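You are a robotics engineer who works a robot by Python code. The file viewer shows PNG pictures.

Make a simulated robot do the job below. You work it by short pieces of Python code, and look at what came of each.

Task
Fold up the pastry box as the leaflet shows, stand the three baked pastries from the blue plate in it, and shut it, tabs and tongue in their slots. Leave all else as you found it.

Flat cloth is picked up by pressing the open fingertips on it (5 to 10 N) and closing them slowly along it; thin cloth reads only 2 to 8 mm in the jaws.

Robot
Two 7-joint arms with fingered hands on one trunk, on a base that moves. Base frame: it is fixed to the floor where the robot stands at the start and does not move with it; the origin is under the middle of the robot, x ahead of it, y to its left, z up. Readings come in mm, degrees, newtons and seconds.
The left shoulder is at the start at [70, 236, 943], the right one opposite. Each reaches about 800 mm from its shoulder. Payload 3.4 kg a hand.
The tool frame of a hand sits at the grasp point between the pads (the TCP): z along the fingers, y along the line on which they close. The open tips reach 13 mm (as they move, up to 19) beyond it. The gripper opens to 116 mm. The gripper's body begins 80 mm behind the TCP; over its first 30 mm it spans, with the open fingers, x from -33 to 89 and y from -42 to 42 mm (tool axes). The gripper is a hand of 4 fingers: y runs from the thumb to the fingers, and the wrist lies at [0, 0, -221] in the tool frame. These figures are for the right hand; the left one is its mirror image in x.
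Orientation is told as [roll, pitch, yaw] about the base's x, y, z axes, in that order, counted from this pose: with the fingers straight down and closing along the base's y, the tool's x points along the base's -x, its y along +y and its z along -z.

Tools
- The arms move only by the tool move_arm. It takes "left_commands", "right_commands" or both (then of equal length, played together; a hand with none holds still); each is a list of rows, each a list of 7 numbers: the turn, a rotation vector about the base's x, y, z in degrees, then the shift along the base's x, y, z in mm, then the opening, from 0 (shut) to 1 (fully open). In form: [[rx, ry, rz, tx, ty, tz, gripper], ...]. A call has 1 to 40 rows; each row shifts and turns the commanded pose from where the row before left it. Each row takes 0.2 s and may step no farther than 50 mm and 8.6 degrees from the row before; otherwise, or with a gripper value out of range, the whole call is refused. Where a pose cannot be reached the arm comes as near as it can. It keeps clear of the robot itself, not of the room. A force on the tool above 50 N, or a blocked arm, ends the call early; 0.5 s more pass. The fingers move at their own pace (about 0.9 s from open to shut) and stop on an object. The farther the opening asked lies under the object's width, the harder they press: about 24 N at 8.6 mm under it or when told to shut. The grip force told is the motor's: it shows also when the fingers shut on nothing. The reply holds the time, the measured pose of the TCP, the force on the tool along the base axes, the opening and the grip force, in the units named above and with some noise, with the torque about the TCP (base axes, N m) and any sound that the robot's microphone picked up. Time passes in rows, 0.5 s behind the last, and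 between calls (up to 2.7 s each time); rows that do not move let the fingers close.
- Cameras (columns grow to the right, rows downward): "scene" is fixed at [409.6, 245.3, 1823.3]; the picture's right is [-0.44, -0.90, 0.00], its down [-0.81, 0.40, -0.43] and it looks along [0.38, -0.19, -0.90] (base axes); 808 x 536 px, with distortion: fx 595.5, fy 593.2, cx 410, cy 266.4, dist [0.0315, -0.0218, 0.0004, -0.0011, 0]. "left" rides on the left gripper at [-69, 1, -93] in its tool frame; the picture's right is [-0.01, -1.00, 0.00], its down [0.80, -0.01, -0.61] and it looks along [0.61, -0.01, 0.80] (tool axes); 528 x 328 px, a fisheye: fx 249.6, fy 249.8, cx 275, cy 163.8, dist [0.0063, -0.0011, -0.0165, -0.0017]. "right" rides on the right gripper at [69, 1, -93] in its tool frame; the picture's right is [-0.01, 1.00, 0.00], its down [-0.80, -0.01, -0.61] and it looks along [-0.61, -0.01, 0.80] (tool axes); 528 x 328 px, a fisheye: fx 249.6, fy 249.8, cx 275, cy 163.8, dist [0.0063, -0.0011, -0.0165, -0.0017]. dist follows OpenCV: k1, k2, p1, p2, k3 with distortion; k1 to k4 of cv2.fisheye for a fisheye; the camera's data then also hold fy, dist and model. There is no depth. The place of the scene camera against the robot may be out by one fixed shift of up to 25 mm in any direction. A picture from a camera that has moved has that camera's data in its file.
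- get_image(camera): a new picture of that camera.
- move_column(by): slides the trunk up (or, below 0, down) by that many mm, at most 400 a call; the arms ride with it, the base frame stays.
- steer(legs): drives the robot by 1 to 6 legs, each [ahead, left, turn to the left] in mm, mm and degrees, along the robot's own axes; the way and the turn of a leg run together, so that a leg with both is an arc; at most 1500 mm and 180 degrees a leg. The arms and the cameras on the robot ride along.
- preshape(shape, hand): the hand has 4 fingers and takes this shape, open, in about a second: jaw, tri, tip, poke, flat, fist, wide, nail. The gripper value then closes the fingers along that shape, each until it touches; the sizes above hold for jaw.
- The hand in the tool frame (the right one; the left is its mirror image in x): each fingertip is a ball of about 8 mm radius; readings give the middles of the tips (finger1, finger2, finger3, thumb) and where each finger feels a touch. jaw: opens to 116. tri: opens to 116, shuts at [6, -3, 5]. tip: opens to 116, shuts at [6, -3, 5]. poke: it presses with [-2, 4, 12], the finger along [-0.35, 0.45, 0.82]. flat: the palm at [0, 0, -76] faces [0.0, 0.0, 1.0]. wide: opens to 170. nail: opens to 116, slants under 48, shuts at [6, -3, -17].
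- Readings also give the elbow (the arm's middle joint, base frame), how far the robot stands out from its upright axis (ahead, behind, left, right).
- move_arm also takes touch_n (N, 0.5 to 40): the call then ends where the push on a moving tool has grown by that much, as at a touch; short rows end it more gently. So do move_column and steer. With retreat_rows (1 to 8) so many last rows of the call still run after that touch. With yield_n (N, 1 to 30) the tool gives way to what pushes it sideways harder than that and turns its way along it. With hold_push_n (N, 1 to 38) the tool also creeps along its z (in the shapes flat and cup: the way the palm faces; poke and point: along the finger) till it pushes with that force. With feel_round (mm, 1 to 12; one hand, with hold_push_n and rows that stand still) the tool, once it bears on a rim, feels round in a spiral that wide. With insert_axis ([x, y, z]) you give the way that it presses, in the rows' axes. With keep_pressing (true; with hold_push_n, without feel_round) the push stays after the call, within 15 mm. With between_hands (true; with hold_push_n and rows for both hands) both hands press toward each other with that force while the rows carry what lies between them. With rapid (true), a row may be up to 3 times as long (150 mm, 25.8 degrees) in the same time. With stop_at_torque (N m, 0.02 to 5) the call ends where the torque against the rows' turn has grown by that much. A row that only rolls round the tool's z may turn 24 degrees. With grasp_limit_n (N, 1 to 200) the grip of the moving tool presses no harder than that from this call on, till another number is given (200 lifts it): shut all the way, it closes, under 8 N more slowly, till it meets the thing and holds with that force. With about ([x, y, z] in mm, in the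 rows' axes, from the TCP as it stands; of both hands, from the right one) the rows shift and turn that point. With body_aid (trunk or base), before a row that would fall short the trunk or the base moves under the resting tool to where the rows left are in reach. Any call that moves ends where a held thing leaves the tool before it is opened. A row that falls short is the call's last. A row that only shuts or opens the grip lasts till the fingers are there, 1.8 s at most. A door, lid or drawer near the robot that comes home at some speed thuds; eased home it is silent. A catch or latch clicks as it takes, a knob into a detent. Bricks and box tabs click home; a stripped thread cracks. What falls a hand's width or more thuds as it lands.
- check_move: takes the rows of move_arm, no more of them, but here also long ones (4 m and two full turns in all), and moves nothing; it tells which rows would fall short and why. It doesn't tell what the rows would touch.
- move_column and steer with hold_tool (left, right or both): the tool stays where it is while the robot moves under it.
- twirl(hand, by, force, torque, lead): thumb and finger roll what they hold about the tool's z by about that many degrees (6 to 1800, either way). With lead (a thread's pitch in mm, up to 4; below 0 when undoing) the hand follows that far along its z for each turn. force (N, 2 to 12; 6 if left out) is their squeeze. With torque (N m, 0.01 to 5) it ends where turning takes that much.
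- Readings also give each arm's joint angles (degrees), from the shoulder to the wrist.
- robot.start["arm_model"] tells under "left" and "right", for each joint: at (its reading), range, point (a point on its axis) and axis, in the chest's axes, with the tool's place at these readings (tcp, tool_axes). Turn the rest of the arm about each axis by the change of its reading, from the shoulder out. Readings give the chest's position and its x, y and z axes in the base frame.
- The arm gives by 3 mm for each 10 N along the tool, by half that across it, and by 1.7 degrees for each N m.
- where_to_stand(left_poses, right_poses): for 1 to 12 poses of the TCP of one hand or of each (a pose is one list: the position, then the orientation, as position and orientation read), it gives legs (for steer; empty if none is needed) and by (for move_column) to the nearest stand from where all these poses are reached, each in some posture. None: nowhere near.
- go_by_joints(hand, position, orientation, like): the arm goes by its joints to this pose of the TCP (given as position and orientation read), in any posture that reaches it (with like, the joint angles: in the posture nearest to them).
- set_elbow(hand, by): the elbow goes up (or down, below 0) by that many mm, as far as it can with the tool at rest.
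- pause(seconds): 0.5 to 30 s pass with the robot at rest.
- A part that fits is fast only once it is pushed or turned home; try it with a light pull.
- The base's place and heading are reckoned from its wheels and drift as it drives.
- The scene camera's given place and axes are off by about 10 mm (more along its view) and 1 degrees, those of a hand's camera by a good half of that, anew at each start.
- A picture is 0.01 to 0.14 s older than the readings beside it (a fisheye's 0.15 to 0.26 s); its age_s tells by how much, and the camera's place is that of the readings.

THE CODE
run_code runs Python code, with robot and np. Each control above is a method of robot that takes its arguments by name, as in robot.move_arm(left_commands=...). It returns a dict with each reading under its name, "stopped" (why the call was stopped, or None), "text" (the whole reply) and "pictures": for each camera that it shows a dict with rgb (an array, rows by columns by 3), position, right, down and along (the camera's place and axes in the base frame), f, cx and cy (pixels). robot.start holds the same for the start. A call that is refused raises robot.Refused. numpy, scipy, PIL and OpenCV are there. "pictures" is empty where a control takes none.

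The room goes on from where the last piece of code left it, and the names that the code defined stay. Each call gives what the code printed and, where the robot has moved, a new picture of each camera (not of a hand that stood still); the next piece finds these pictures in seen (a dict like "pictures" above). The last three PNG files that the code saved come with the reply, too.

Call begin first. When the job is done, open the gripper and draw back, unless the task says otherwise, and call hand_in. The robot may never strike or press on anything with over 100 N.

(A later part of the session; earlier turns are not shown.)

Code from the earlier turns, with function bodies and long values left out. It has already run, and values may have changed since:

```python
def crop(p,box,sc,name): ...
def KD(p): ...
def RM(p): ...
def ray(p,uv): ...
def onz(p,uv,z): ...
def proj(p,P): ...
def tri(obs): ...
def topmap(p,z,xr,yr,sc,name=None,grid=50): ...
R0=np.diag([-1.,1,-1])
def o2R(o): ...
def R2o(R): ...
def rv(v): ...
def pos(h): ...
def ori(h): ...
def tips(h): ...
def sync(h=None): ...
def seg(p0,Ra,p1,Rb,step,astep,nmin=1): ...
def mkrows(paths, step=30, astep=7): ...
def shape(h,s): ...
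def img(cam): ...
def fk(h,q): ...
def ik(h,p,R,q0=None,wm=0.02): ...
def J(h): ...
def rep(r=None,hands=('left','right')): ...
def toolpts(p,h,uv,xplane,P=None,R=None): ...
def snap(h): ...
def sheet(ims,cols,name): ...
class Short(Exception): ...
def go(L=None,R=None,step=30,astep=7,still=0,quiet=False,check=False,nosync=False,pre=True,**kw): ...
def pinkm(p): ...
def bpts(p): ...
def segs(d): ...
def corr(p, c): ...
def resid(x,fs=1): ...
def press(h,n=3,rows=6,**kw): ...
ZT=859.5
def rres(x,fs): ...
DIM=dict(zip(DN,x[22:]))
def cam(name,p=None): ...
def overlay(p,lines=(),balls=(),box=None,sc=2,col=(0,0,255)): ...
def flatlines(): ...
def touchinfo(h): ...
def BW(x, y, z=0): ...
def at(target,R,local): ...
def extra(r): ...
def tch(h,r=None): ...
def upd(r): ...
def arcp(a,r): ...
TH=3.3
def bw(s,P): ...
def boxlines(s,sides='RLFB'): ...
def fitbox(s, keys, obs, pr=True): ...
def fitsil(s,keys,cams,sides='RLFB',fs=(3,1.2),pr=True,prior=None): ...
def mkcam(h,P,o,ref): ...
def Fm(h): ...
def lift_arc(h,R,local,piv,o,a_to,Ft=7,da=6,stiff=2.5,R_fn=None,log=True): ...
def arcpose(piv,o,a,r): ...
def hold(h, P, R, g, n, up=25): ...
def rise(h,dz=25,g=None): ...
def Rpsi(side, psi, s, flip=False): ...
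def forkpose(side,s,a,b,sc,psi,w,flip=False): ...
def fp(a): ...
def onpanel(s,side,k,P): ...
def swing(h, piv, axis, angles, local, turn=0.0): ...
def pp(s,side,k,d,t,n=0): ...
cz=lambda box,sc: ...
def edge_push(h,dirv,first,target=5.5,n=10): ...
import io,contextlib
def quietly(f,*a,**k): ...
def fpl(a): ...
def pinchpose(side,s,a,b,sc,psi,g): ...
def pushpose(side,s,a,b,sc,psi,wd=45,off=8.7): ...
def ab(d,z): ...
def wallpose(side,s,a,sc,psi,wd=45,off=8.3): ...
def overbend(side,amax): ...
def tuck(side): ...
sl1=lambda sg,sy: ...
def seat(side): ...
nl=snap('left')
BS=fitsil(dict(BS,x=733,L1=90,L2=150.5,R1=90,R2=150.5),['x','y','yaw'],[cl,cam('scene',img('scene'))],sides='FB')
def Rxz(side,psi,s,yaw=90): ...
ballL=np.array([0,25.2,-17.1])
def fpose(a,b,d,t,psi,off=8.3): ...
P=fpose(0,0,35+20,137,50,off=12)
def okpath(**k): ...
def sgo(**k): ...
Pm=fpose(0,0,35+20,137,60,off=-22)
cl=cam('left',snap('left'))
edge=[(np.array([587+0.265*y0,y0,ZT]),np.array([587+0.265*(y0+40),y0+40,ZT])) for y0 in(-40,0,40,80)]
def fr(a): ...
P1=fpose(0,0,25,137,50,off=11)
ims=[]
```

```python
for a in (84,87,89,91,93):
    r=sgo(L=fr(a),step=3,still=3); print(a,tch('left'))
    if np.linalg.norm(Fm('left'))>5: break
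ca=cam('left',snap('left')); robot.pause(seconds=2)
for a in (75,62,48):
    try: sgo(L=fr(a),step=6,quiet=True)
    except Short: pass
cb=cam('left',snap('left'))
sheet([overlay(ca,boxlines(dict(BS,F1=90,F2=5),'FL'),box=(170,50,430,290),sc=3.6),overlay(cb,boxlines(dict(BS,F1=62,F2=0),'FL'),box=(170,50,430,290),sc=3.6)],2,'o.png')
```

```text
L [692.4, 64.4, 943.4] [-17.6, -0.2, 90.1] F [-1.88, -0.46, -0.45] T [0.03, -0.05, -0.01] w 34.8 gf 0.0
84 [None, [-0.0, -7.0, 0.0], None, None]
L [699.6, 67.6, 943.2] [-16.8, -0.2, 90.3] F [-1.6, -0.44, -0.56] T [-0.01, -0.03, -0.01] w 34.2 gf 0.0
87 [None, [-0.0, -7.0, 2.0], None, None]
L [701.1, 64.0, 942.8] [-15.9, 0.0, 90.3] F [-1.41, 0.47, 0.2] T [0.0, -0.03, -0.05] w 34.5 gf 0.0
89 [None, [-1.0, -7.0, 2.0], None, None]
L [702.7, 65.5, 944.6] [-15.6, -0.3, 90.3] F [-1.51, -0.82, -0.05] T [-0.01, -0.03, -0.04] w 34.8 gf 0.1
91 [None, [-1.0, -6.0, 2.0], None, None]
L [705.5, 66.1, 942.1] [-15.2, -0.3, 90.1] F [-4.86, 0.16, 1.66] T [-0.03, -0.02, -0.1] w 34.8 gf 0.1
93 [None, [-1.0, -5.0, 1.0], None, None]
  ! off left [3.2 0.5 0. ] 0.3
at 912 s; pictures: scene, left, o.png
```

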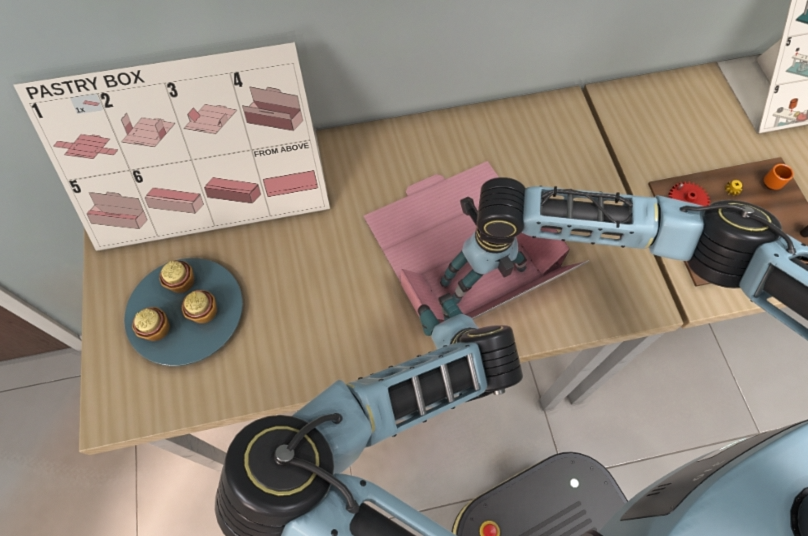

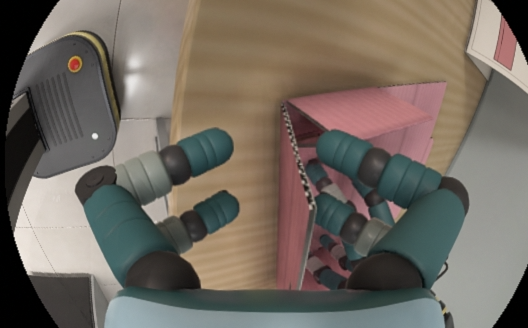

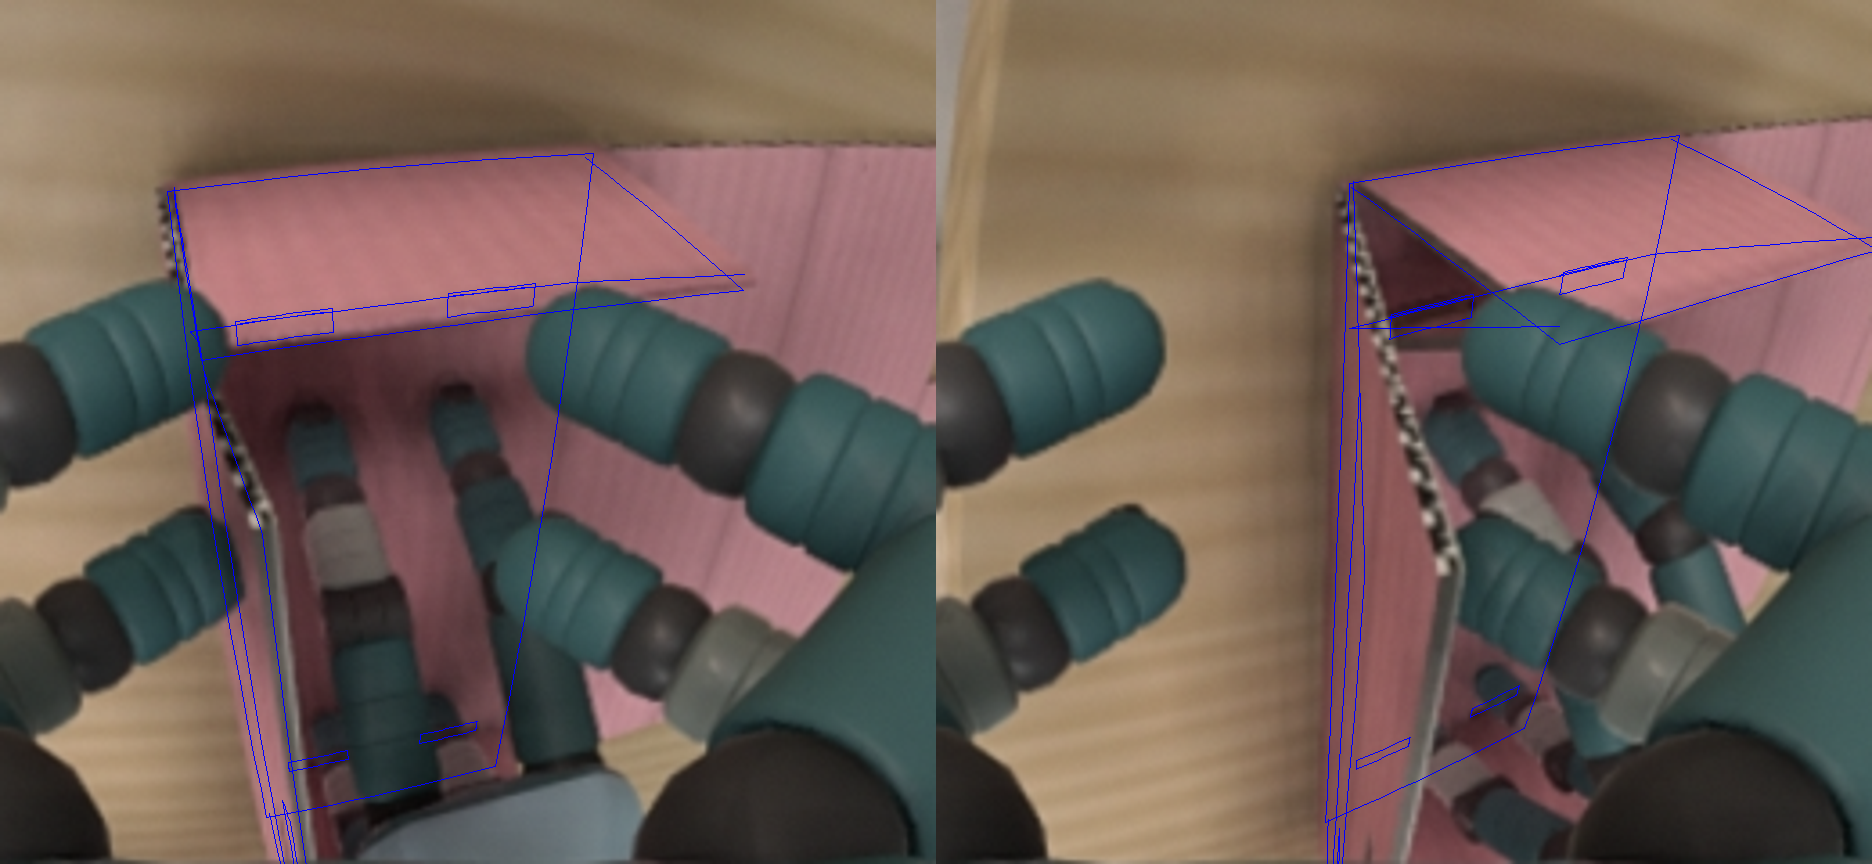

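```python
sgo(L=fr(57),step=6,quiet=True)
sgo(L=(pos('left')+[-5,20,70],None,None),step=12,quiet=True)
sgo(L=([680,190,1040],o2R([0,0,90]),None),quiet=True)
rise('right',30); sgo(R=(bw(BS,[10,-3,160]),None,None),step=15,still=2,quiet=True)
ca=cam('right',snap('right'))
sgo(R=([740,-170,1040],o2R([0,0,-90]),None),astep=8,quiet=True)
shape('left','jaw')
r=upd(robot.steer(legs=[[110,80,0]])); sync(); print(r['robot x, y, heading'],r['stopped'],extra(r))
sgo(L=([720,110,1030],o2R([0,0,90]),1),R=([790,-150,1030],o2R([0,0,-90]),1),still=2)
cl=cam('left',snap('left')); cr=cam('right',snap('right'))
BS.update(F1=68,F2=0)
BS=fitsil(BS,['x','y','yaw','F1'],[cl,cr]); print(J('left'),J('right'))
sheet([overlay(c,boxlines(BS),sc=1.8) for c in(cl,cr)]+[overlay(ca,box=(60,0,480,200),sc=2.2)],2,'o.png')
```

```text
! off right [ 1.   0.2 -9.5] 0.3
left jaw [[-18.9, 63.2, 4.9], [18.7, 63.1, 5.0], [19.4, -63.3, 5.4], [-18.8, -65.8, 5.6]] 113.1
[321.8, 15.7, 0.0] None []
  ! off right [-2.4  0.3  2.4] 0.2
L [717.9, 110.1, 1031.1] [-0.2, -0.3, 90.1] F [-0.07, -0.26, 0.28] T [-0.02, -0.02, 0.01] w 115.7 gf 0.0
R [787.6, -149.7, 1032.4] [-0.1, 0.2, -90.1] F [-0.25, 0.01, -0.24] T [0.0, -0.02, -0.01] w 115.3 gf 0.0
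{'x': 731.9, 'y': -66.1, 'yaw': 0.1, 'F1': 67.7} med 0.46
[116.9, 35.5, -112.4, 116.7, -73.2, 75.5, 74.9] [78.1, 42.7, -70.5, 103.6, 84.1, -103.0, 58.9]
at 929 s; pictures: scene, right, left, o.png
```

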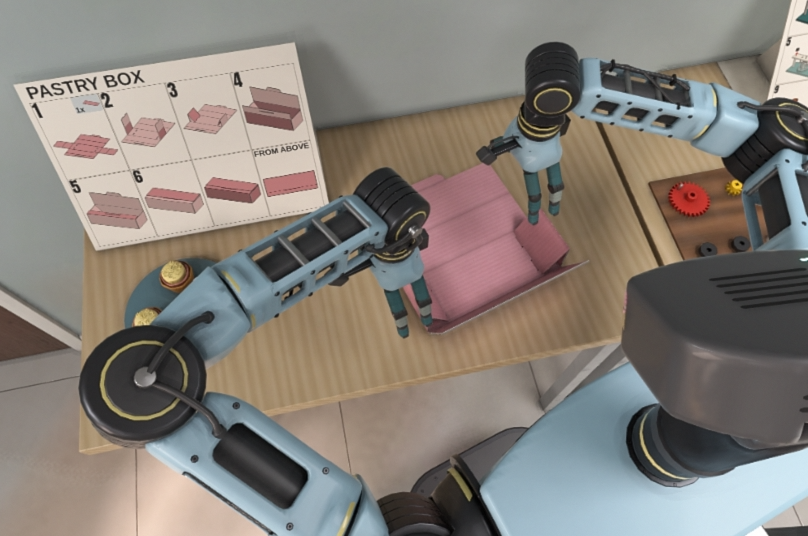

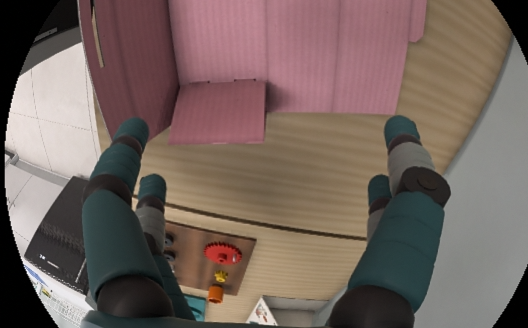

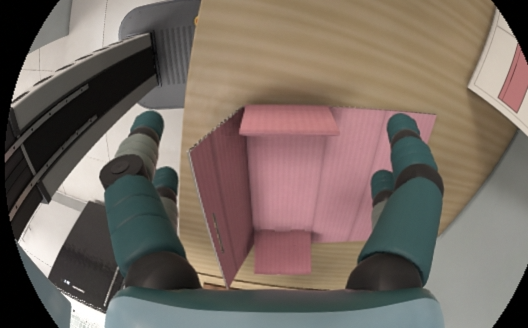

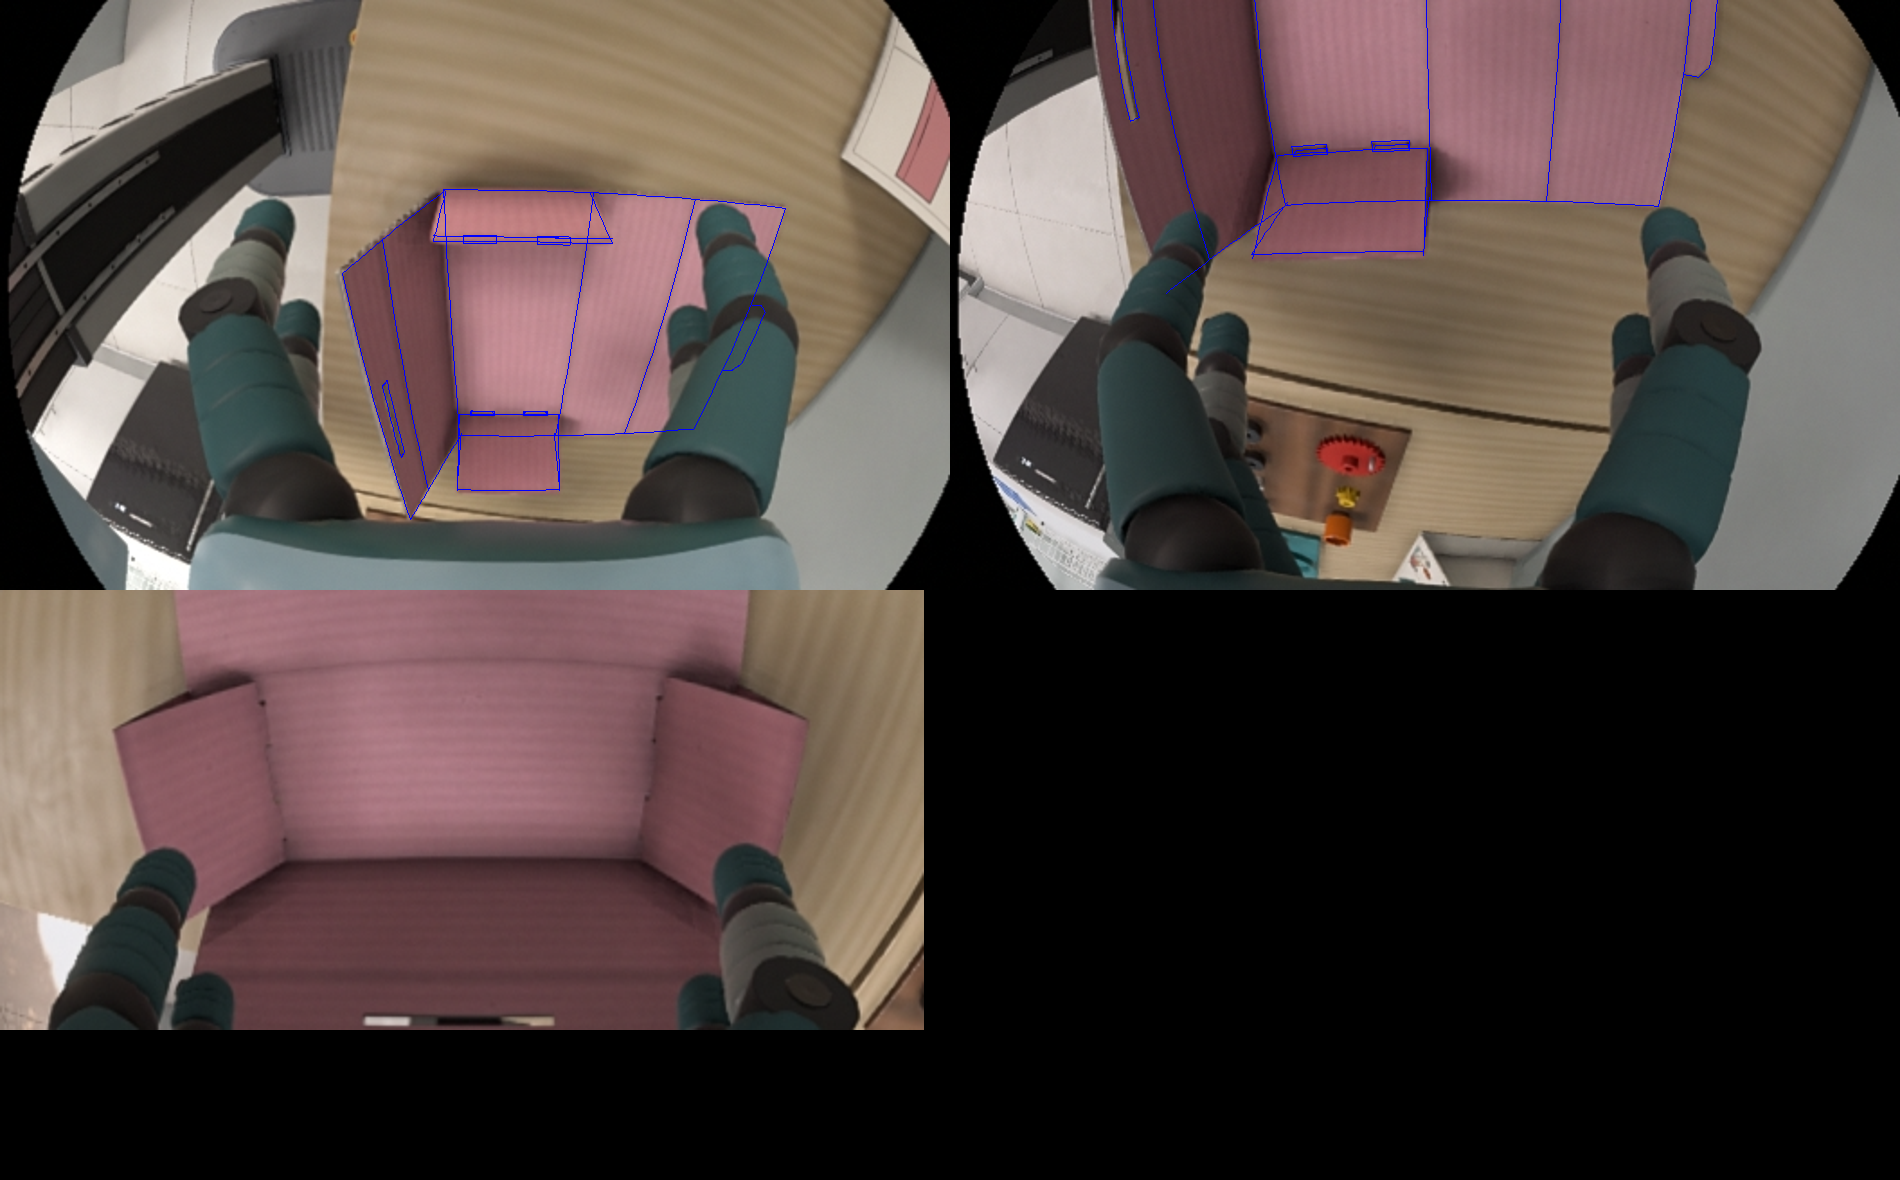

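```python
def bw(s,P):
    P=np.array(P,float); t=s.get('tilt',0)
    if t: c=np.array([-DIM['W']/2,0,-TH+1.0]); P=(P-c)@rv([0,-t,0]).T+c
    return P@rv([0,0,s['yaw']]).T+np.array([s['x'],s['y'],s['z']])
def lippinch(tilt,psi,g,d=22,lift=0):
    q=dict(BS,tilt=tilt); R=Rxz('F',psi,BS); P=pp(q,'F',2,d,95,-TH/2)+lift*(pp(q,'F',2,1,0)-pp(q,'F',2,0,0)); return (at(P,R,[0,0,5]),R,g)
shape('right','nail'); sgo(R=([830,-170,1040],o2R([0,0,0]),0.3),astep=8,quiet=True); sgo(R=([860,-160,1030],Rxz('B',80,BS),0.3),astep=8,still=2,quiet=True); print(J('right'))
tp=[lippinch(t,85-t*0.7,0) for t in (4,8,12,16,20)]
print(okpath(L=[lippinch(0,85,0.25,lift=45),lippinch(0,85,0.25)]+tp))
sgo(L=lippinch(0,85,0.25,lift=45),still=2,quiet=True); sgo(L=lippinch(0,85,0.25),step=10,still=2)
go(L=(None,None,0),still=4,grasp_limit_n=8); print(tch('left'))
sgo(L=tp,step=3,still=3); print(tch('left'))
cl=cam('left',snap('left')); cr=cam('right',snap('right'))
q=fitsil(dict(BS,tilt=17),['x','y','yaw','tilt','B1'],[cl,cr],sides='BRL',fs=(6,3,1.2))
sheet([overlay(c,boxlines(q),sc=1.8) for c in(cl,cr)],2,'o.png')
```

```text
right nail [[19.4, 65.9, 5.0], [-19.8, 66.6, 5.2], [-18.7, -66.3, 4.9], [18.8, -66.7, 3.7]] 115.3
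[83.5, 27.7, -74.4, 68.3, 86.3, -107.3, -139.6]
True
L [644.9, 29.7, 954.1] [-5.2, -0.1, 90.3] F [0.54, -0.19, -0.43] T [-0.01, 0.0, 0.03] w 29.4 gf 0.0
L [645.1, 29.6, 954.3] [-5.3, -0.1, 90.3] F [-0.01, 0.01, 0.22] T [-0.02, -0.09, -0.03] w 1.1 gf 8.5
[[-1.0, -5.0, -2.0], [-1.0, -6.0, -3.0], [-0.0, 7.0, 2.0], [0.0, 6.0, 0.0]]
L [615.5, 28.2, 936.0] [-19.1, -0.2, 90.2] F [-1.49, 0.34, 3.58] T [0.0, -0.09, 0.02] w 0.1 gf 8.4
[[0.0, -6.0, -1.0], [-1.0, -5.0, -3.0], [-0.0, 5.0, 3.0], [-0.0, 5.0, 1.0]]
{'x': 735.9, 'y': -69.6, 'yaw': -1.9, 'tilt': 18.5, 'B1': 7.1} med 2.03
at 947 s; pictures: scene, right, left, o.png
```

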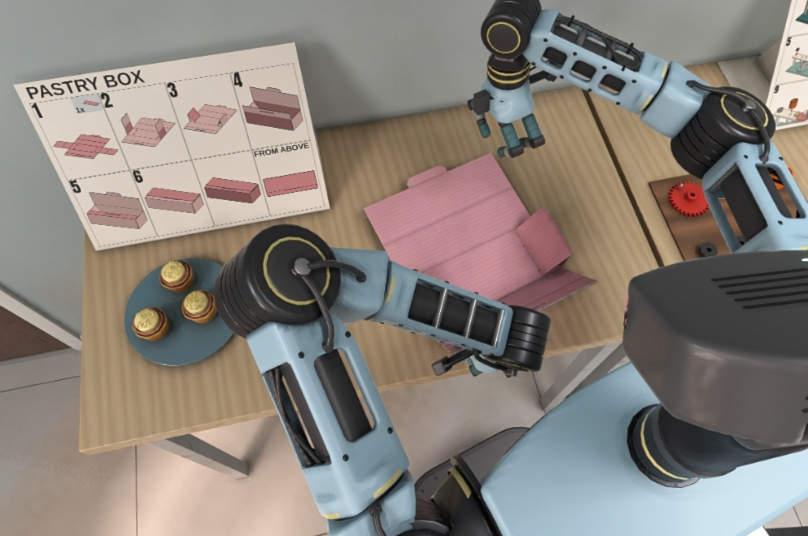

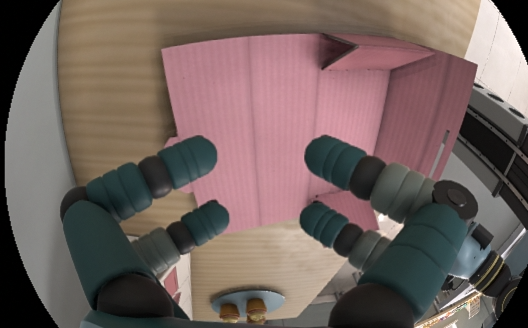

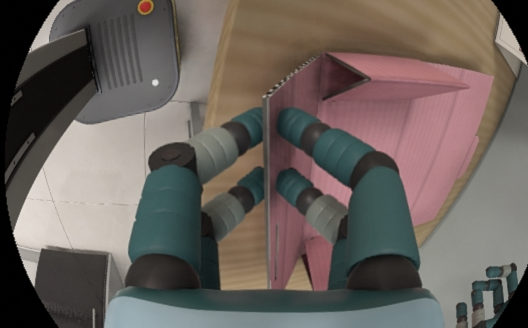

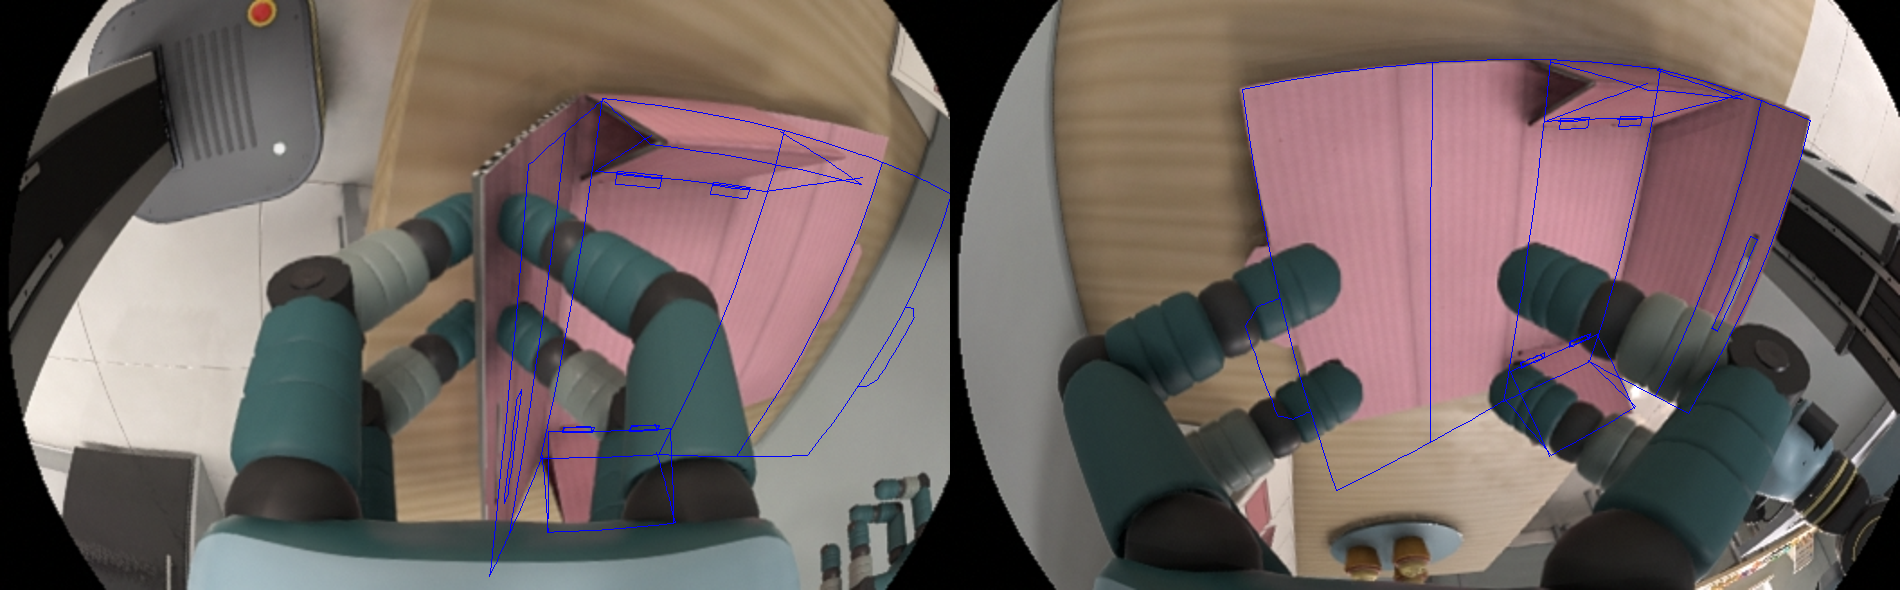

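```python
q=fitsil(dict(BS,tilt=5,F1=53,F2=8,B1=-2),['x','y','yaw','tilt','B1','F1','F2'],[cl,cr],fs=(6,3,1.2))
print(pp(q,'B',2,DIM['lid'],-92)-[0,0,ZT])
sheet([overlay(c,boxlines(q),sc=1.8) for c in(cl,cr)],2,'o.png')
```

```text
{'x': 731.7, 'y': -67.1, 'yaw': 0.1, 'tilt': 7.4, 'B1': -1.6, 'F1': 54.3, 'F2': 4.4} med 0.34
[ 935.15 -158.78   31.78]
at 947 s; pictures: o.png
```

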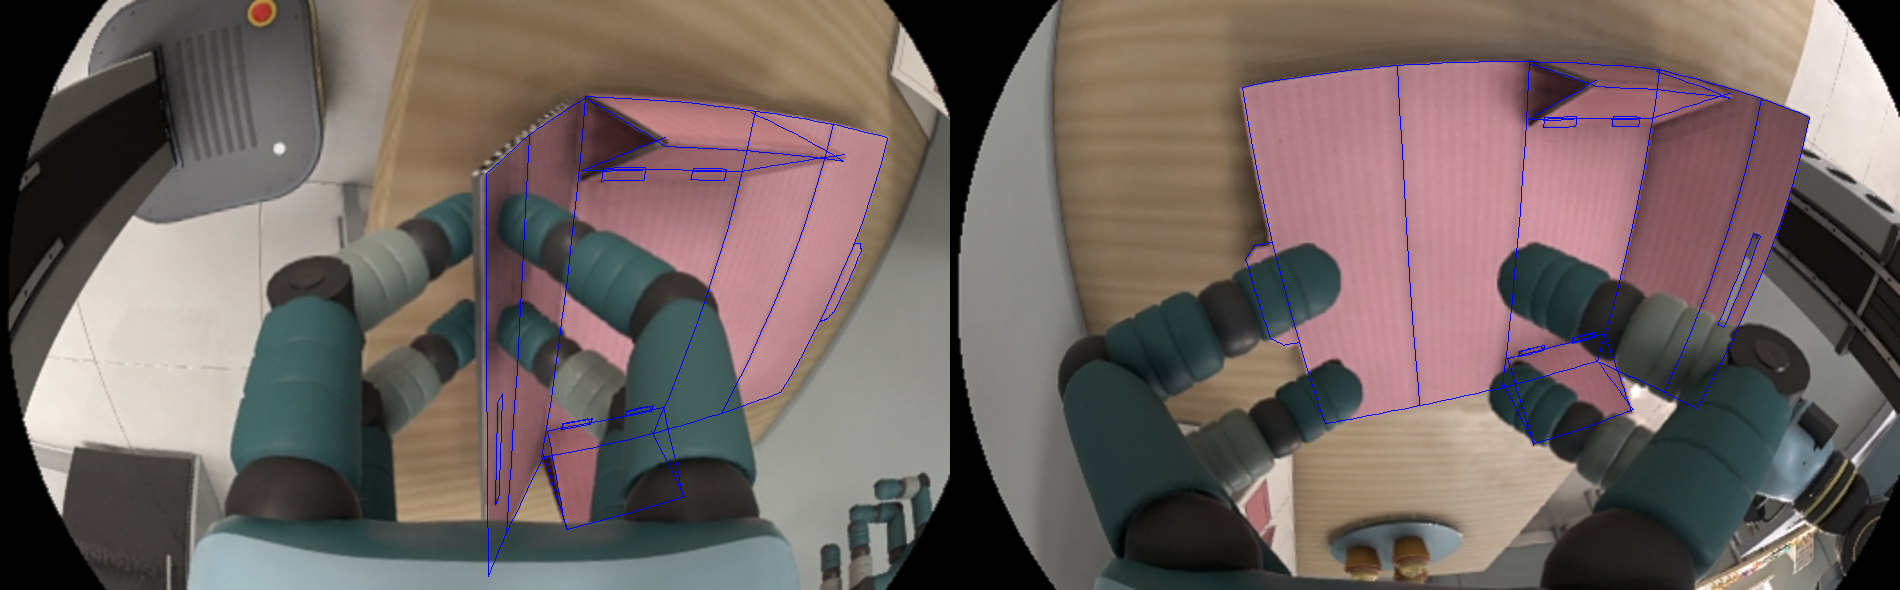

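```python
sgo(L=[lippinch(24,69,0),lippinch(28,67,0)],step=3,still=3)
cl=cam('left',snap('left')); cr=cam('right',snap('right'))
q=fitsil(dict(q,tilt=14.5),['x','y','yaw','tilt','B1','F1','F2'],[cl,cr],fs=(6,3,1.2))
print(pp(q,'B',2,DIM['lid'],-92)-[0,0,ZT])
ballR=np.array([0,-25.2,-17.1])
def bpose(s,d,psi,off=8.3,t=-92):
    R=Rxz('B',psi,s); return (at(pp(s,'B',2,d,t,-(TH+off)),R,ballR),R,0.3)
Pa=bpose(q,81+16,80,off=11); Pb=bpose(q,81-15,80,off=11)
print(okpath(R=[(Pa[0]+[0,0,50],Pa[1],0.3),Pa,Pb]))
sgo(R=(Pa[0]+[0,0,45],Pa[1],0.3),quiet=True); sgo(R=Pa,step=8,still=2); print(onpanel(q,'B',2,tips('right')),J('right'))
cr=cam('right',snap('right')); overlay(cr,boxlines(q),sc=2).save('o.png')
```

```text
L [607.6, 27.1, 926.7] [-23.1, 0.2, 90.2] F [0.17, -0.05, 2.3] T [0.05, -0.11, 0.01] w 0.1 gf 8.0
{'x': 726.1, 'y': -66.1, 'yaw': 1.2, 'tilt': 9.1, 'B1': -0.6, 'F1': 51.8, 'F2': 4.5} med 0.35
[ 929.85 -153.8    41.8 ]
right hand would fall short: row 6 (row 6: the arm is stretched; short by 17.0 mm and 0.0 degrees; another posture of the arm reaches the last pose; with body_aid the robot looks for a place from which the rows are in reach)
right fingertips at the last pose, as now bent (base frame): [[868.0, -174.0, 894.0], [866.0, -136.0, 894.0], [915.0, -135.0, 885.0], [916.0, -173.0, 886.0]]
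False
right hand would fall short: row 2 (row 2: joint 7 at its end (1 is at the shoulder); short by 12.0 mm and 0.0 degrees; the last pose is in reach with the trunk moved by -50.0 mm; with body_aid the robot looks for a place from which the rows are in reach)
right fingertips at the last pose, as now bent (base frame): [[899.0, -173.0, 898.0], [898.0, -135.0, 898.0], [947.0, -134.0, 890.0], [948.0, -172.0, 890.0]]
Traceback (most recent call last):
  File "code67", line 11, in <module>
    sgo(R=(Pa[0]+[0,0,45],Pa[1],0.3),quiet=True); sgo(R=Pa,step=8,still=2); print(onpanel(q,'B',2,tips('right')),J('right'))
                                                  ~~~^^^^^^^^^^^^^^^^^^^^^
  File "code61", line 10, in sgo
    if not okpath(**kk): raise Short()
                         ^^^^^^^^^^^^^
Short
at 952 s; pictures: scene, right, left
```

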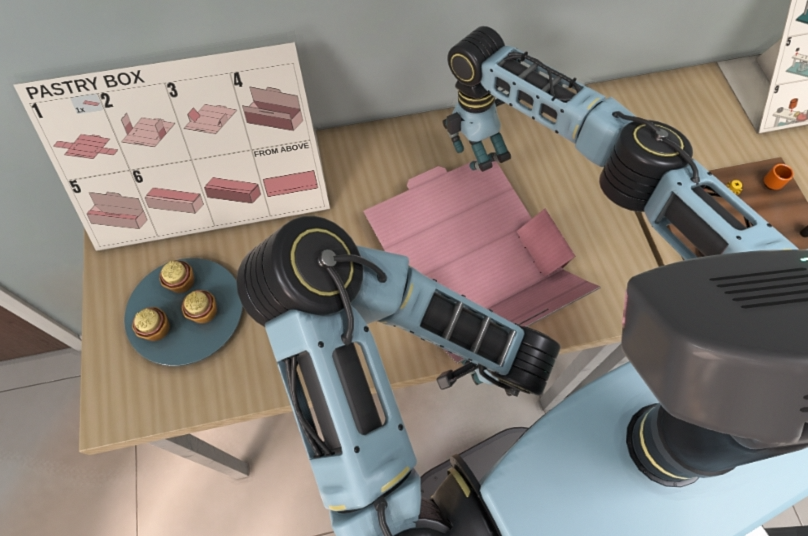

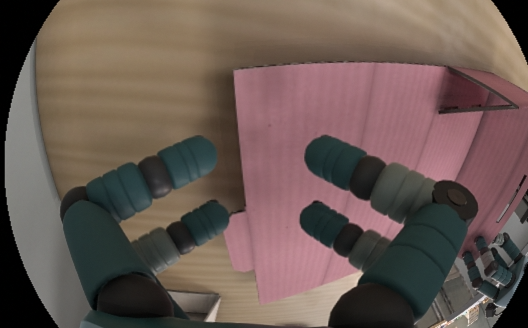

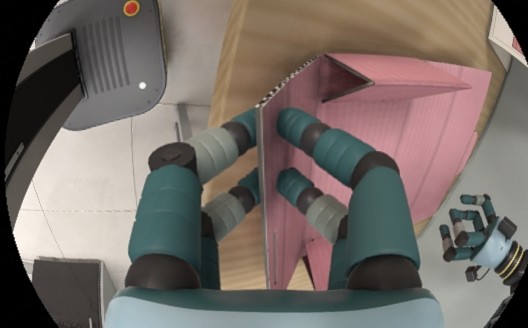

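```python
print(J('right'),J('left'))
r=upd(robot.steer(legs=[[0,0,12]],hold_tool='both')); sync(); rep(r); print(r['robot x, y, heading'],extra(r))
r=upd(robot.move_column(by=-50,hold_tool='both')); sync(); rep(r); print(extra(r),J('right'),J('left'))
cl=cam('left',snap('left')); cr=cam('right',snap('right'))
q=fitsil(q,['x','y','yaw','tilt','B1','F1','F2'],[cl,cr],fs=(6,3,1.2))
print(pp(q,'B',2,DIM['lid'],-92)-[0,0,ZT])
Pa=bpose(q,81+15,70,off=10); Pb=bpose(q,81-15,70,off=10)
print(okpath(R=[(Pa[0]+[0,0,40],Pa[1],0.3),Pa,Pb]))
```

```text
[78.6, 7.7, -78.0, 28.7, 78.5, -94.3, -160.8] [112.8, 1.4, -121.4, 136.1, -114.2, 69.1, 139.6]
L [608.1, 28.1, 926.7] [-23.1, -0.1, 90.5] F [0.3, 1.3, 2.9] T [0.01, -0.1, 0.02] w 0.1 gf 7.8
R [918.1, -153.2, 922.2] [10.3, 0.1, 91.4] F [0.7, 0.0, -0.6] T [-0.01, 0.01, 0.0] w 34.4 gf 0.1
[321.2, 13.8, 12.2] []
L [608.1, 29.7, 926.6] [-23.1, 0.0, 90.5] F [0.1, 0.4, 2.9] T [0.01, -0.05, -0.01] w 0.1 gf 7.7
R [918.1, -153.5, 922.6] [10.2, 0.2, 91.3] F [0.5, 0.6, -0.4] T [0.03, -0.02, 0.0] w 34.4 gf 0.0
[] [78.7, 39.7, -75.9, 64.4, 84.8, -100.8, -145.1] [116.2, -0.7, -109.6, 130.7, -103.8, 69.7, 122.7]
{'x': 725.6, 'y': -64.5, 'yaw': 1.4, 'tilt': 8.1, 'B1': 0.5, 'F1': 51.1, 'F2': 5.9} med 0.53
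[ 929.94 -151.62   40.06]
True
at 957 s; pictures: scene
```

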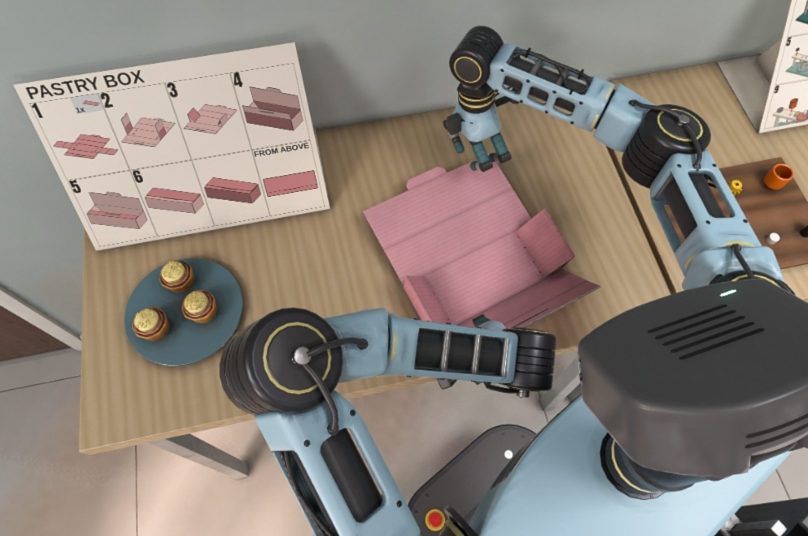

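```python
sgo(R=(Pa[0]+[0,0,35],Pa[1],0.3),step=15,quiet=True); sgo(R=Pa,step=8,still=2,quiet=True)
sgo(R=bpose(q,81-16,70,off=9.5),step=4,still=3); print(onpanel(q,'B',2,tips('right')),tch('right'))
sgo(R=bpose(q,81-16,70,off=6),step=2,still=3); print(tch('right'))
ca=cam('right',snap('right'))
try: go(L=(None,None,0.3),still=3,grasp_limit_n=200)
except Short: pass
cl=cam('left',snap('left')); cr=cam('right',snap('right'))
q=fitsil(dict(q,F1=60,F2=0),['x','y','yaw','tilt','B1','F1'],[cl,cr],fs=(6,3,1.2)); print(tch('right'),tch('left'))
sheet([overlay(c,boxlines(q),sc=1.8) for c in(cl,cr)],2,'o.png')
```

```text
R [885.9, -153.2, 877.6] [20.2, -0.1, 91.4] F [0.76, 0.08, 0.23] T [0.02, -0.01, 0.01] w 34.7 gf 0.0
[[  20.64 -111.17   11.91]
 [  20.54  -73.47   11.8 ]
 [  64.31  -72.92  -11.94]
 [  64.18 -111.72  -12.05]] [None, [2.0, -1.0, 9.0], None, None]
R [886.6, -153.2, 880.2] [20.2, -0.1, 91.4] F [-0.06, -0.07, -0.45] T [0.02, 0.02, 0.0] w 35.4 gf 0.0
None
L [608.2, 29.8, 926.1] [-22.9, -0.1, 90.5] F [-0.25, 0.13, 0.63] T [-0.01, 0.02, 0.01] w 34.2 gf 0.1
{'x': 725.3, 'y': -66.2, 'yaw': 1.2, 'tilt': 9.5, 'B1': 0.5, 'F1': 59.3} med 0.58
None None
at 967 s; pictures: scene, right, left, o.png
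```

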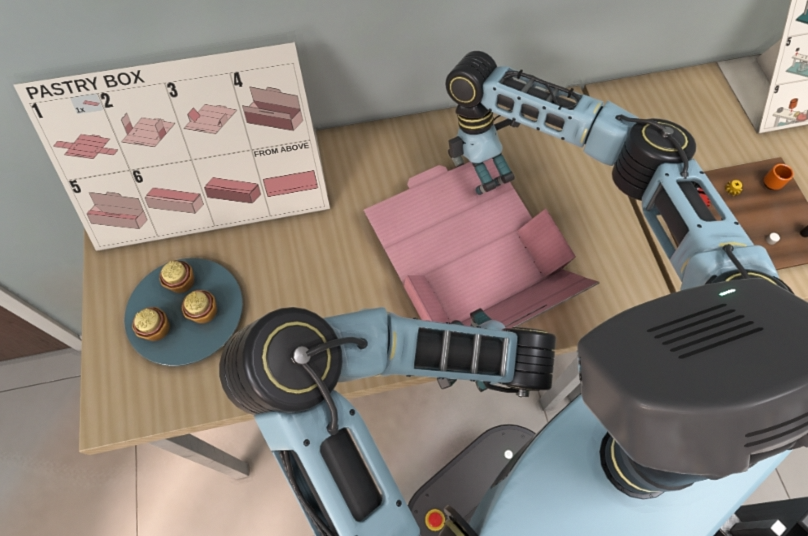

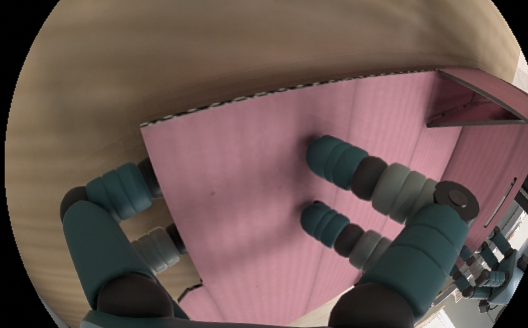

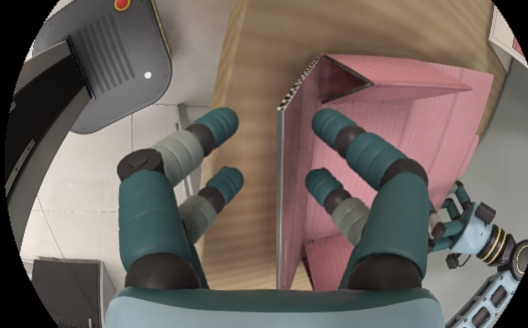

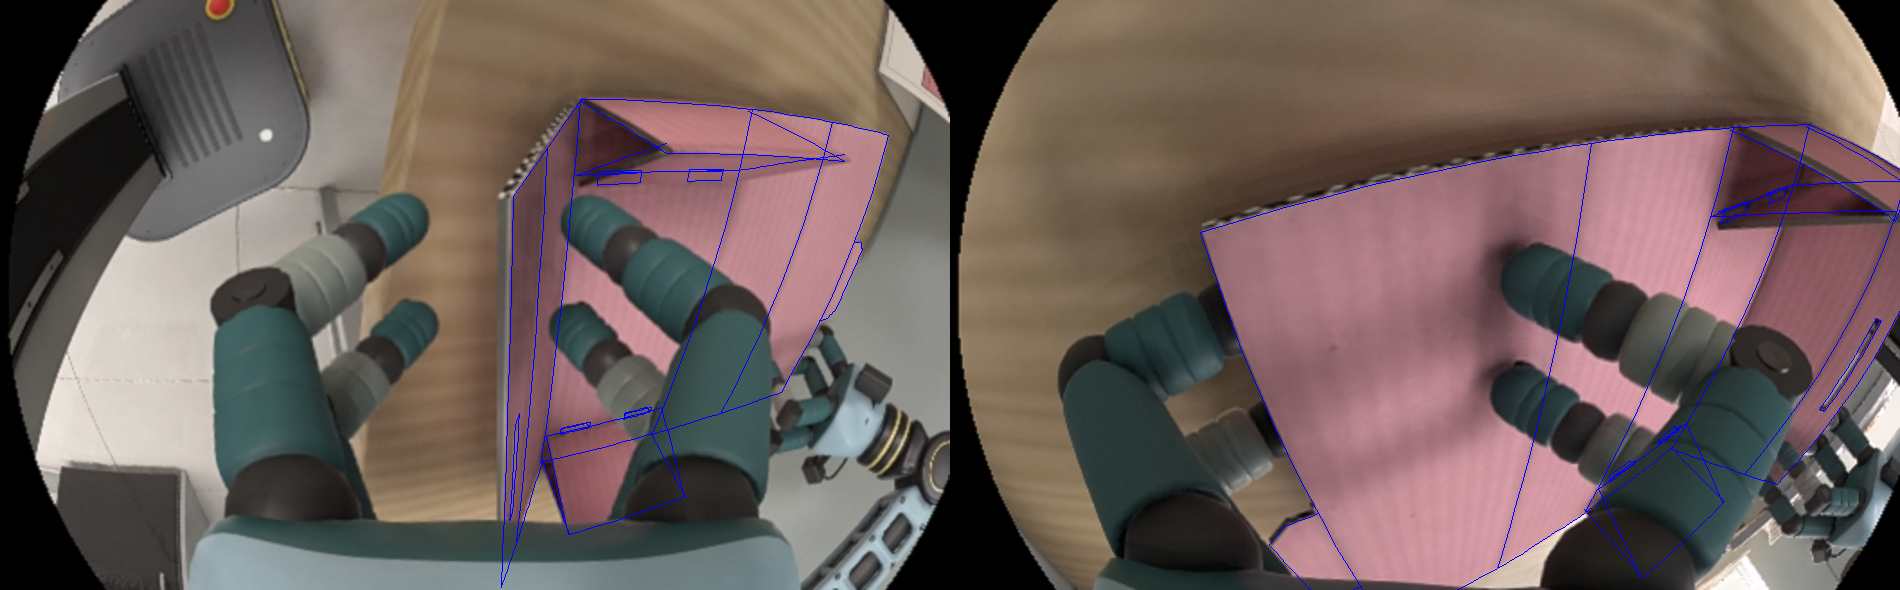

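```python
BS.update(x=q['x'],y=-65.8,yaw=1.2,F1=59.3,F2=0)
sgo(L=(pos('left')+[22,0,50],None,None),step=12,quiet=True)
Rh=o2R([0,0,91.2])
sgo(L=(bw(BS,[-6,32,125]),Rh,0.07),still=2,quiet=True)
sgo(L=(bw(BS,[-6,32,34]),Rh,None),step=15,quiet=True); sgo(L=(bw(BS,[-6,32,16]),Rh,None),step=2,still=2); print(tch('left'))
press('left',24,12,keep_pressing=True); print(tch('left'),Fm('right'),tch('right'))
cr=cam('right',snap('right')); cl=cam('left',snap('left'))
q=fitsil(dict(BS,tilt=0,B1=13,B2=5),['x','y','yaw','B1','B2'],[cl,cr],fs=(6,3,1.2)); print(onpanel(q,'B',2,tips('right')))
sheet([overlay(c,boxlines(q),sc=1.8) for c in(cl,cr)],2,'o.png')
```

```text
L [717.2, -34.8, 879.7] [-0.1, -0.2, 91.1] F [0.99, -0.52, 3.88] T [0.01, -0.07, 0.03] w 7.8 gf 0.0
[None, None, [1.0, -1.0, 8.0], [1.0, -1.0, 10.0]]
L [718.0, -32.6, 877.6] [-0.2, 0.1, 91.0] F [-0.47, 1.3, 20.73] T [-0.11, 0.01, -0.04] w 7.2 gf 0.1
[[0.0, 0.0, 9.0], [-1.0, -0.0, 9.0], [-2.0, -1.0, 8.0], [0.0, -1.0, 9.0]] [ 0.77 -0.22 -1.12] [None, None, [-1.0, -7.0, -19.0], [1.0, -7.0, -19.0]]
{'x': 726.1, 'y': -67.5, 'yaw': 1.3, 'B1': 13.2, 'B2': 5.3} med 1.03
[[  24.32 -108.46   18.28]
 [  24.17  -70.76   18.2 ]
 [  62.11  -71.07  -14.25]
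 [  62.41 -108.37  -14.15]]
at 979 s; pictures: scene, left, o.png
```

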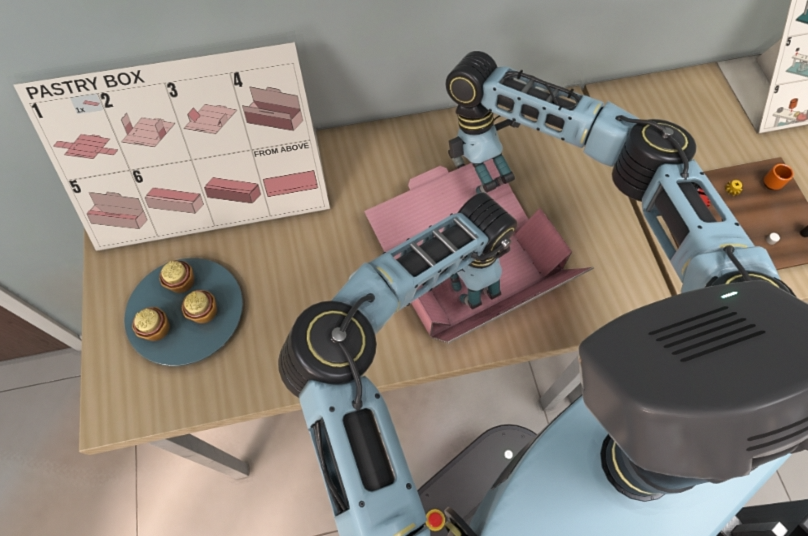

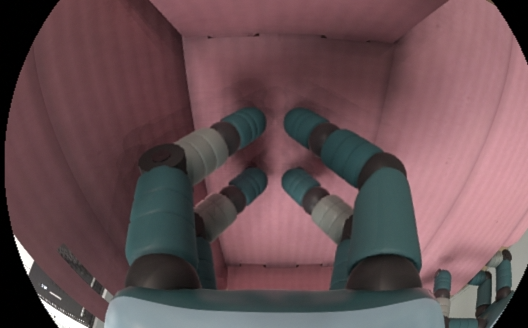

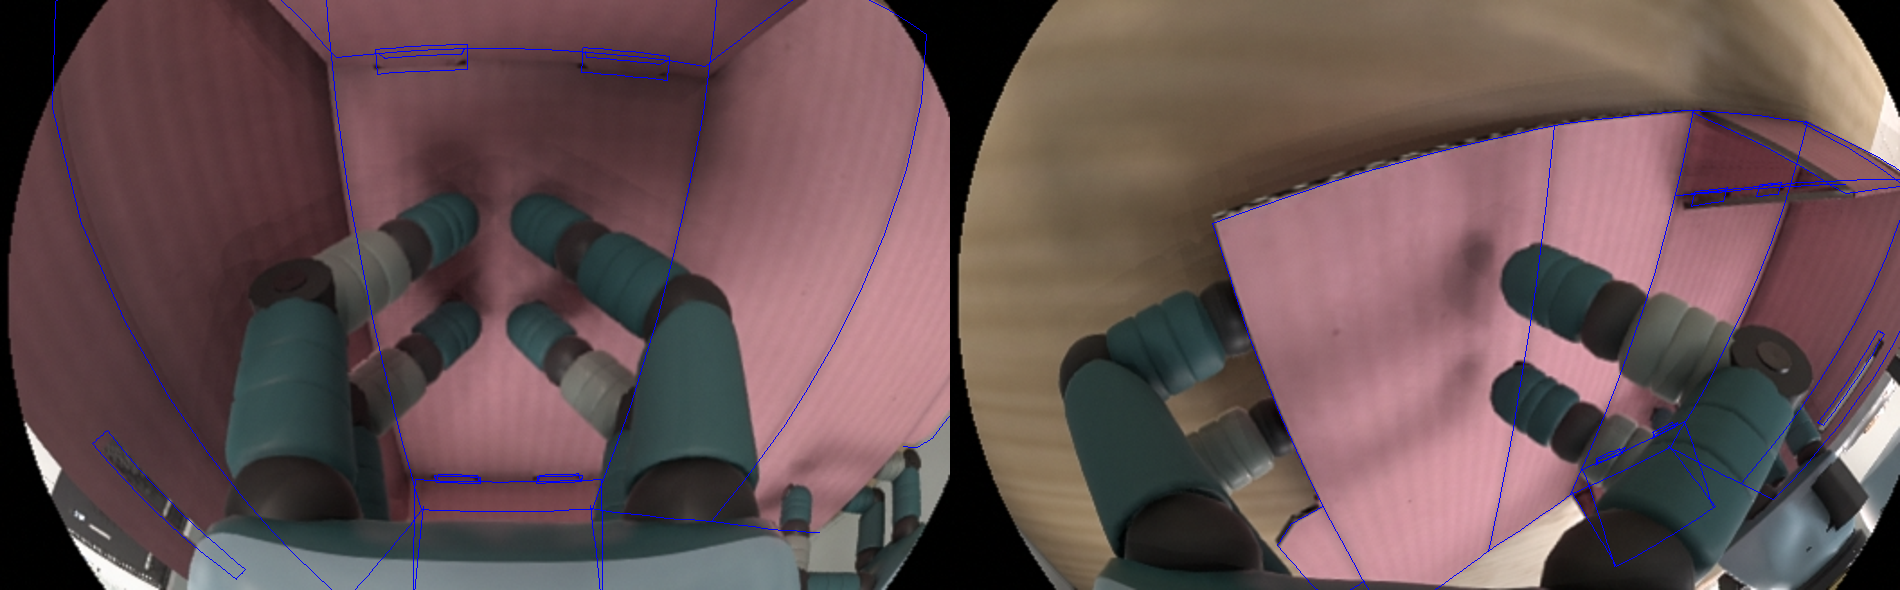

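```python
BS.update(x=726,y=-66.3,yaw=1.2)
def br(a): return bpose(dict(BS,B1=a,B2=0.44*min(a,24)),62,70+8*min(max(a-25,0)/40,1),off=9.5 if a<25 else 8.3)
print(okpath(R=[br(a) for a in range(20,81,10)]))
ims=[]
for a1,a2 in((16,40),(44,64),(68,80)):
    r=sgo(R=[br(a) for a in np.arange(a1,a2+1,4)],step=7,still=3); print(tch('right'),Fm('left'))
    ims.append(overlay(cam('right',snap('right')),boxlines(dict(BS,B1=a2,B2=10.5),'BR'),sc=1.25))
    if np.linalg.norm(Fm('right'))>7 or not r.get('right_touch'): break
sheet(ims,3,'o.png')
```

```text
True
R [851.8, -154.4, 941.8] [17.3, 0.0, 91.3] F [1.03, -0.43, -1.42] T [0.02, 0.03, -0.03] w 34.9 gf 0.2
[None, None, [-1.0, 6.0, -2.0], [-0.0, 7.0, -4.0]] [ 1.17  0.45 23.03]
R [809.5, -157.9, 973.4] [12.7, 0.0, 91.3] F [1.0, 0.4, -0.76] T [0.0, 0.01, 0.0] w 34.6 gf 0.2
[None, None, [-2.0, 8.0, 0.0], [-0.0, 7.0, -1.0]] [ 2.61  0.34 23.25]
R [772.0, -157.2, 985.1] [12.3, 0.0, 91.3] F [1.78, -0.13, -0.71] T [0.03, 0.04, -0.03] w 34.5 gf 0.1
[None, None, [-1.0, 6.0, 2.0], [-1.0, 8.0, 1.0]] [ 3.81 -1.02 25.29]
at 991 s; pictures: scene, right, o.png
```

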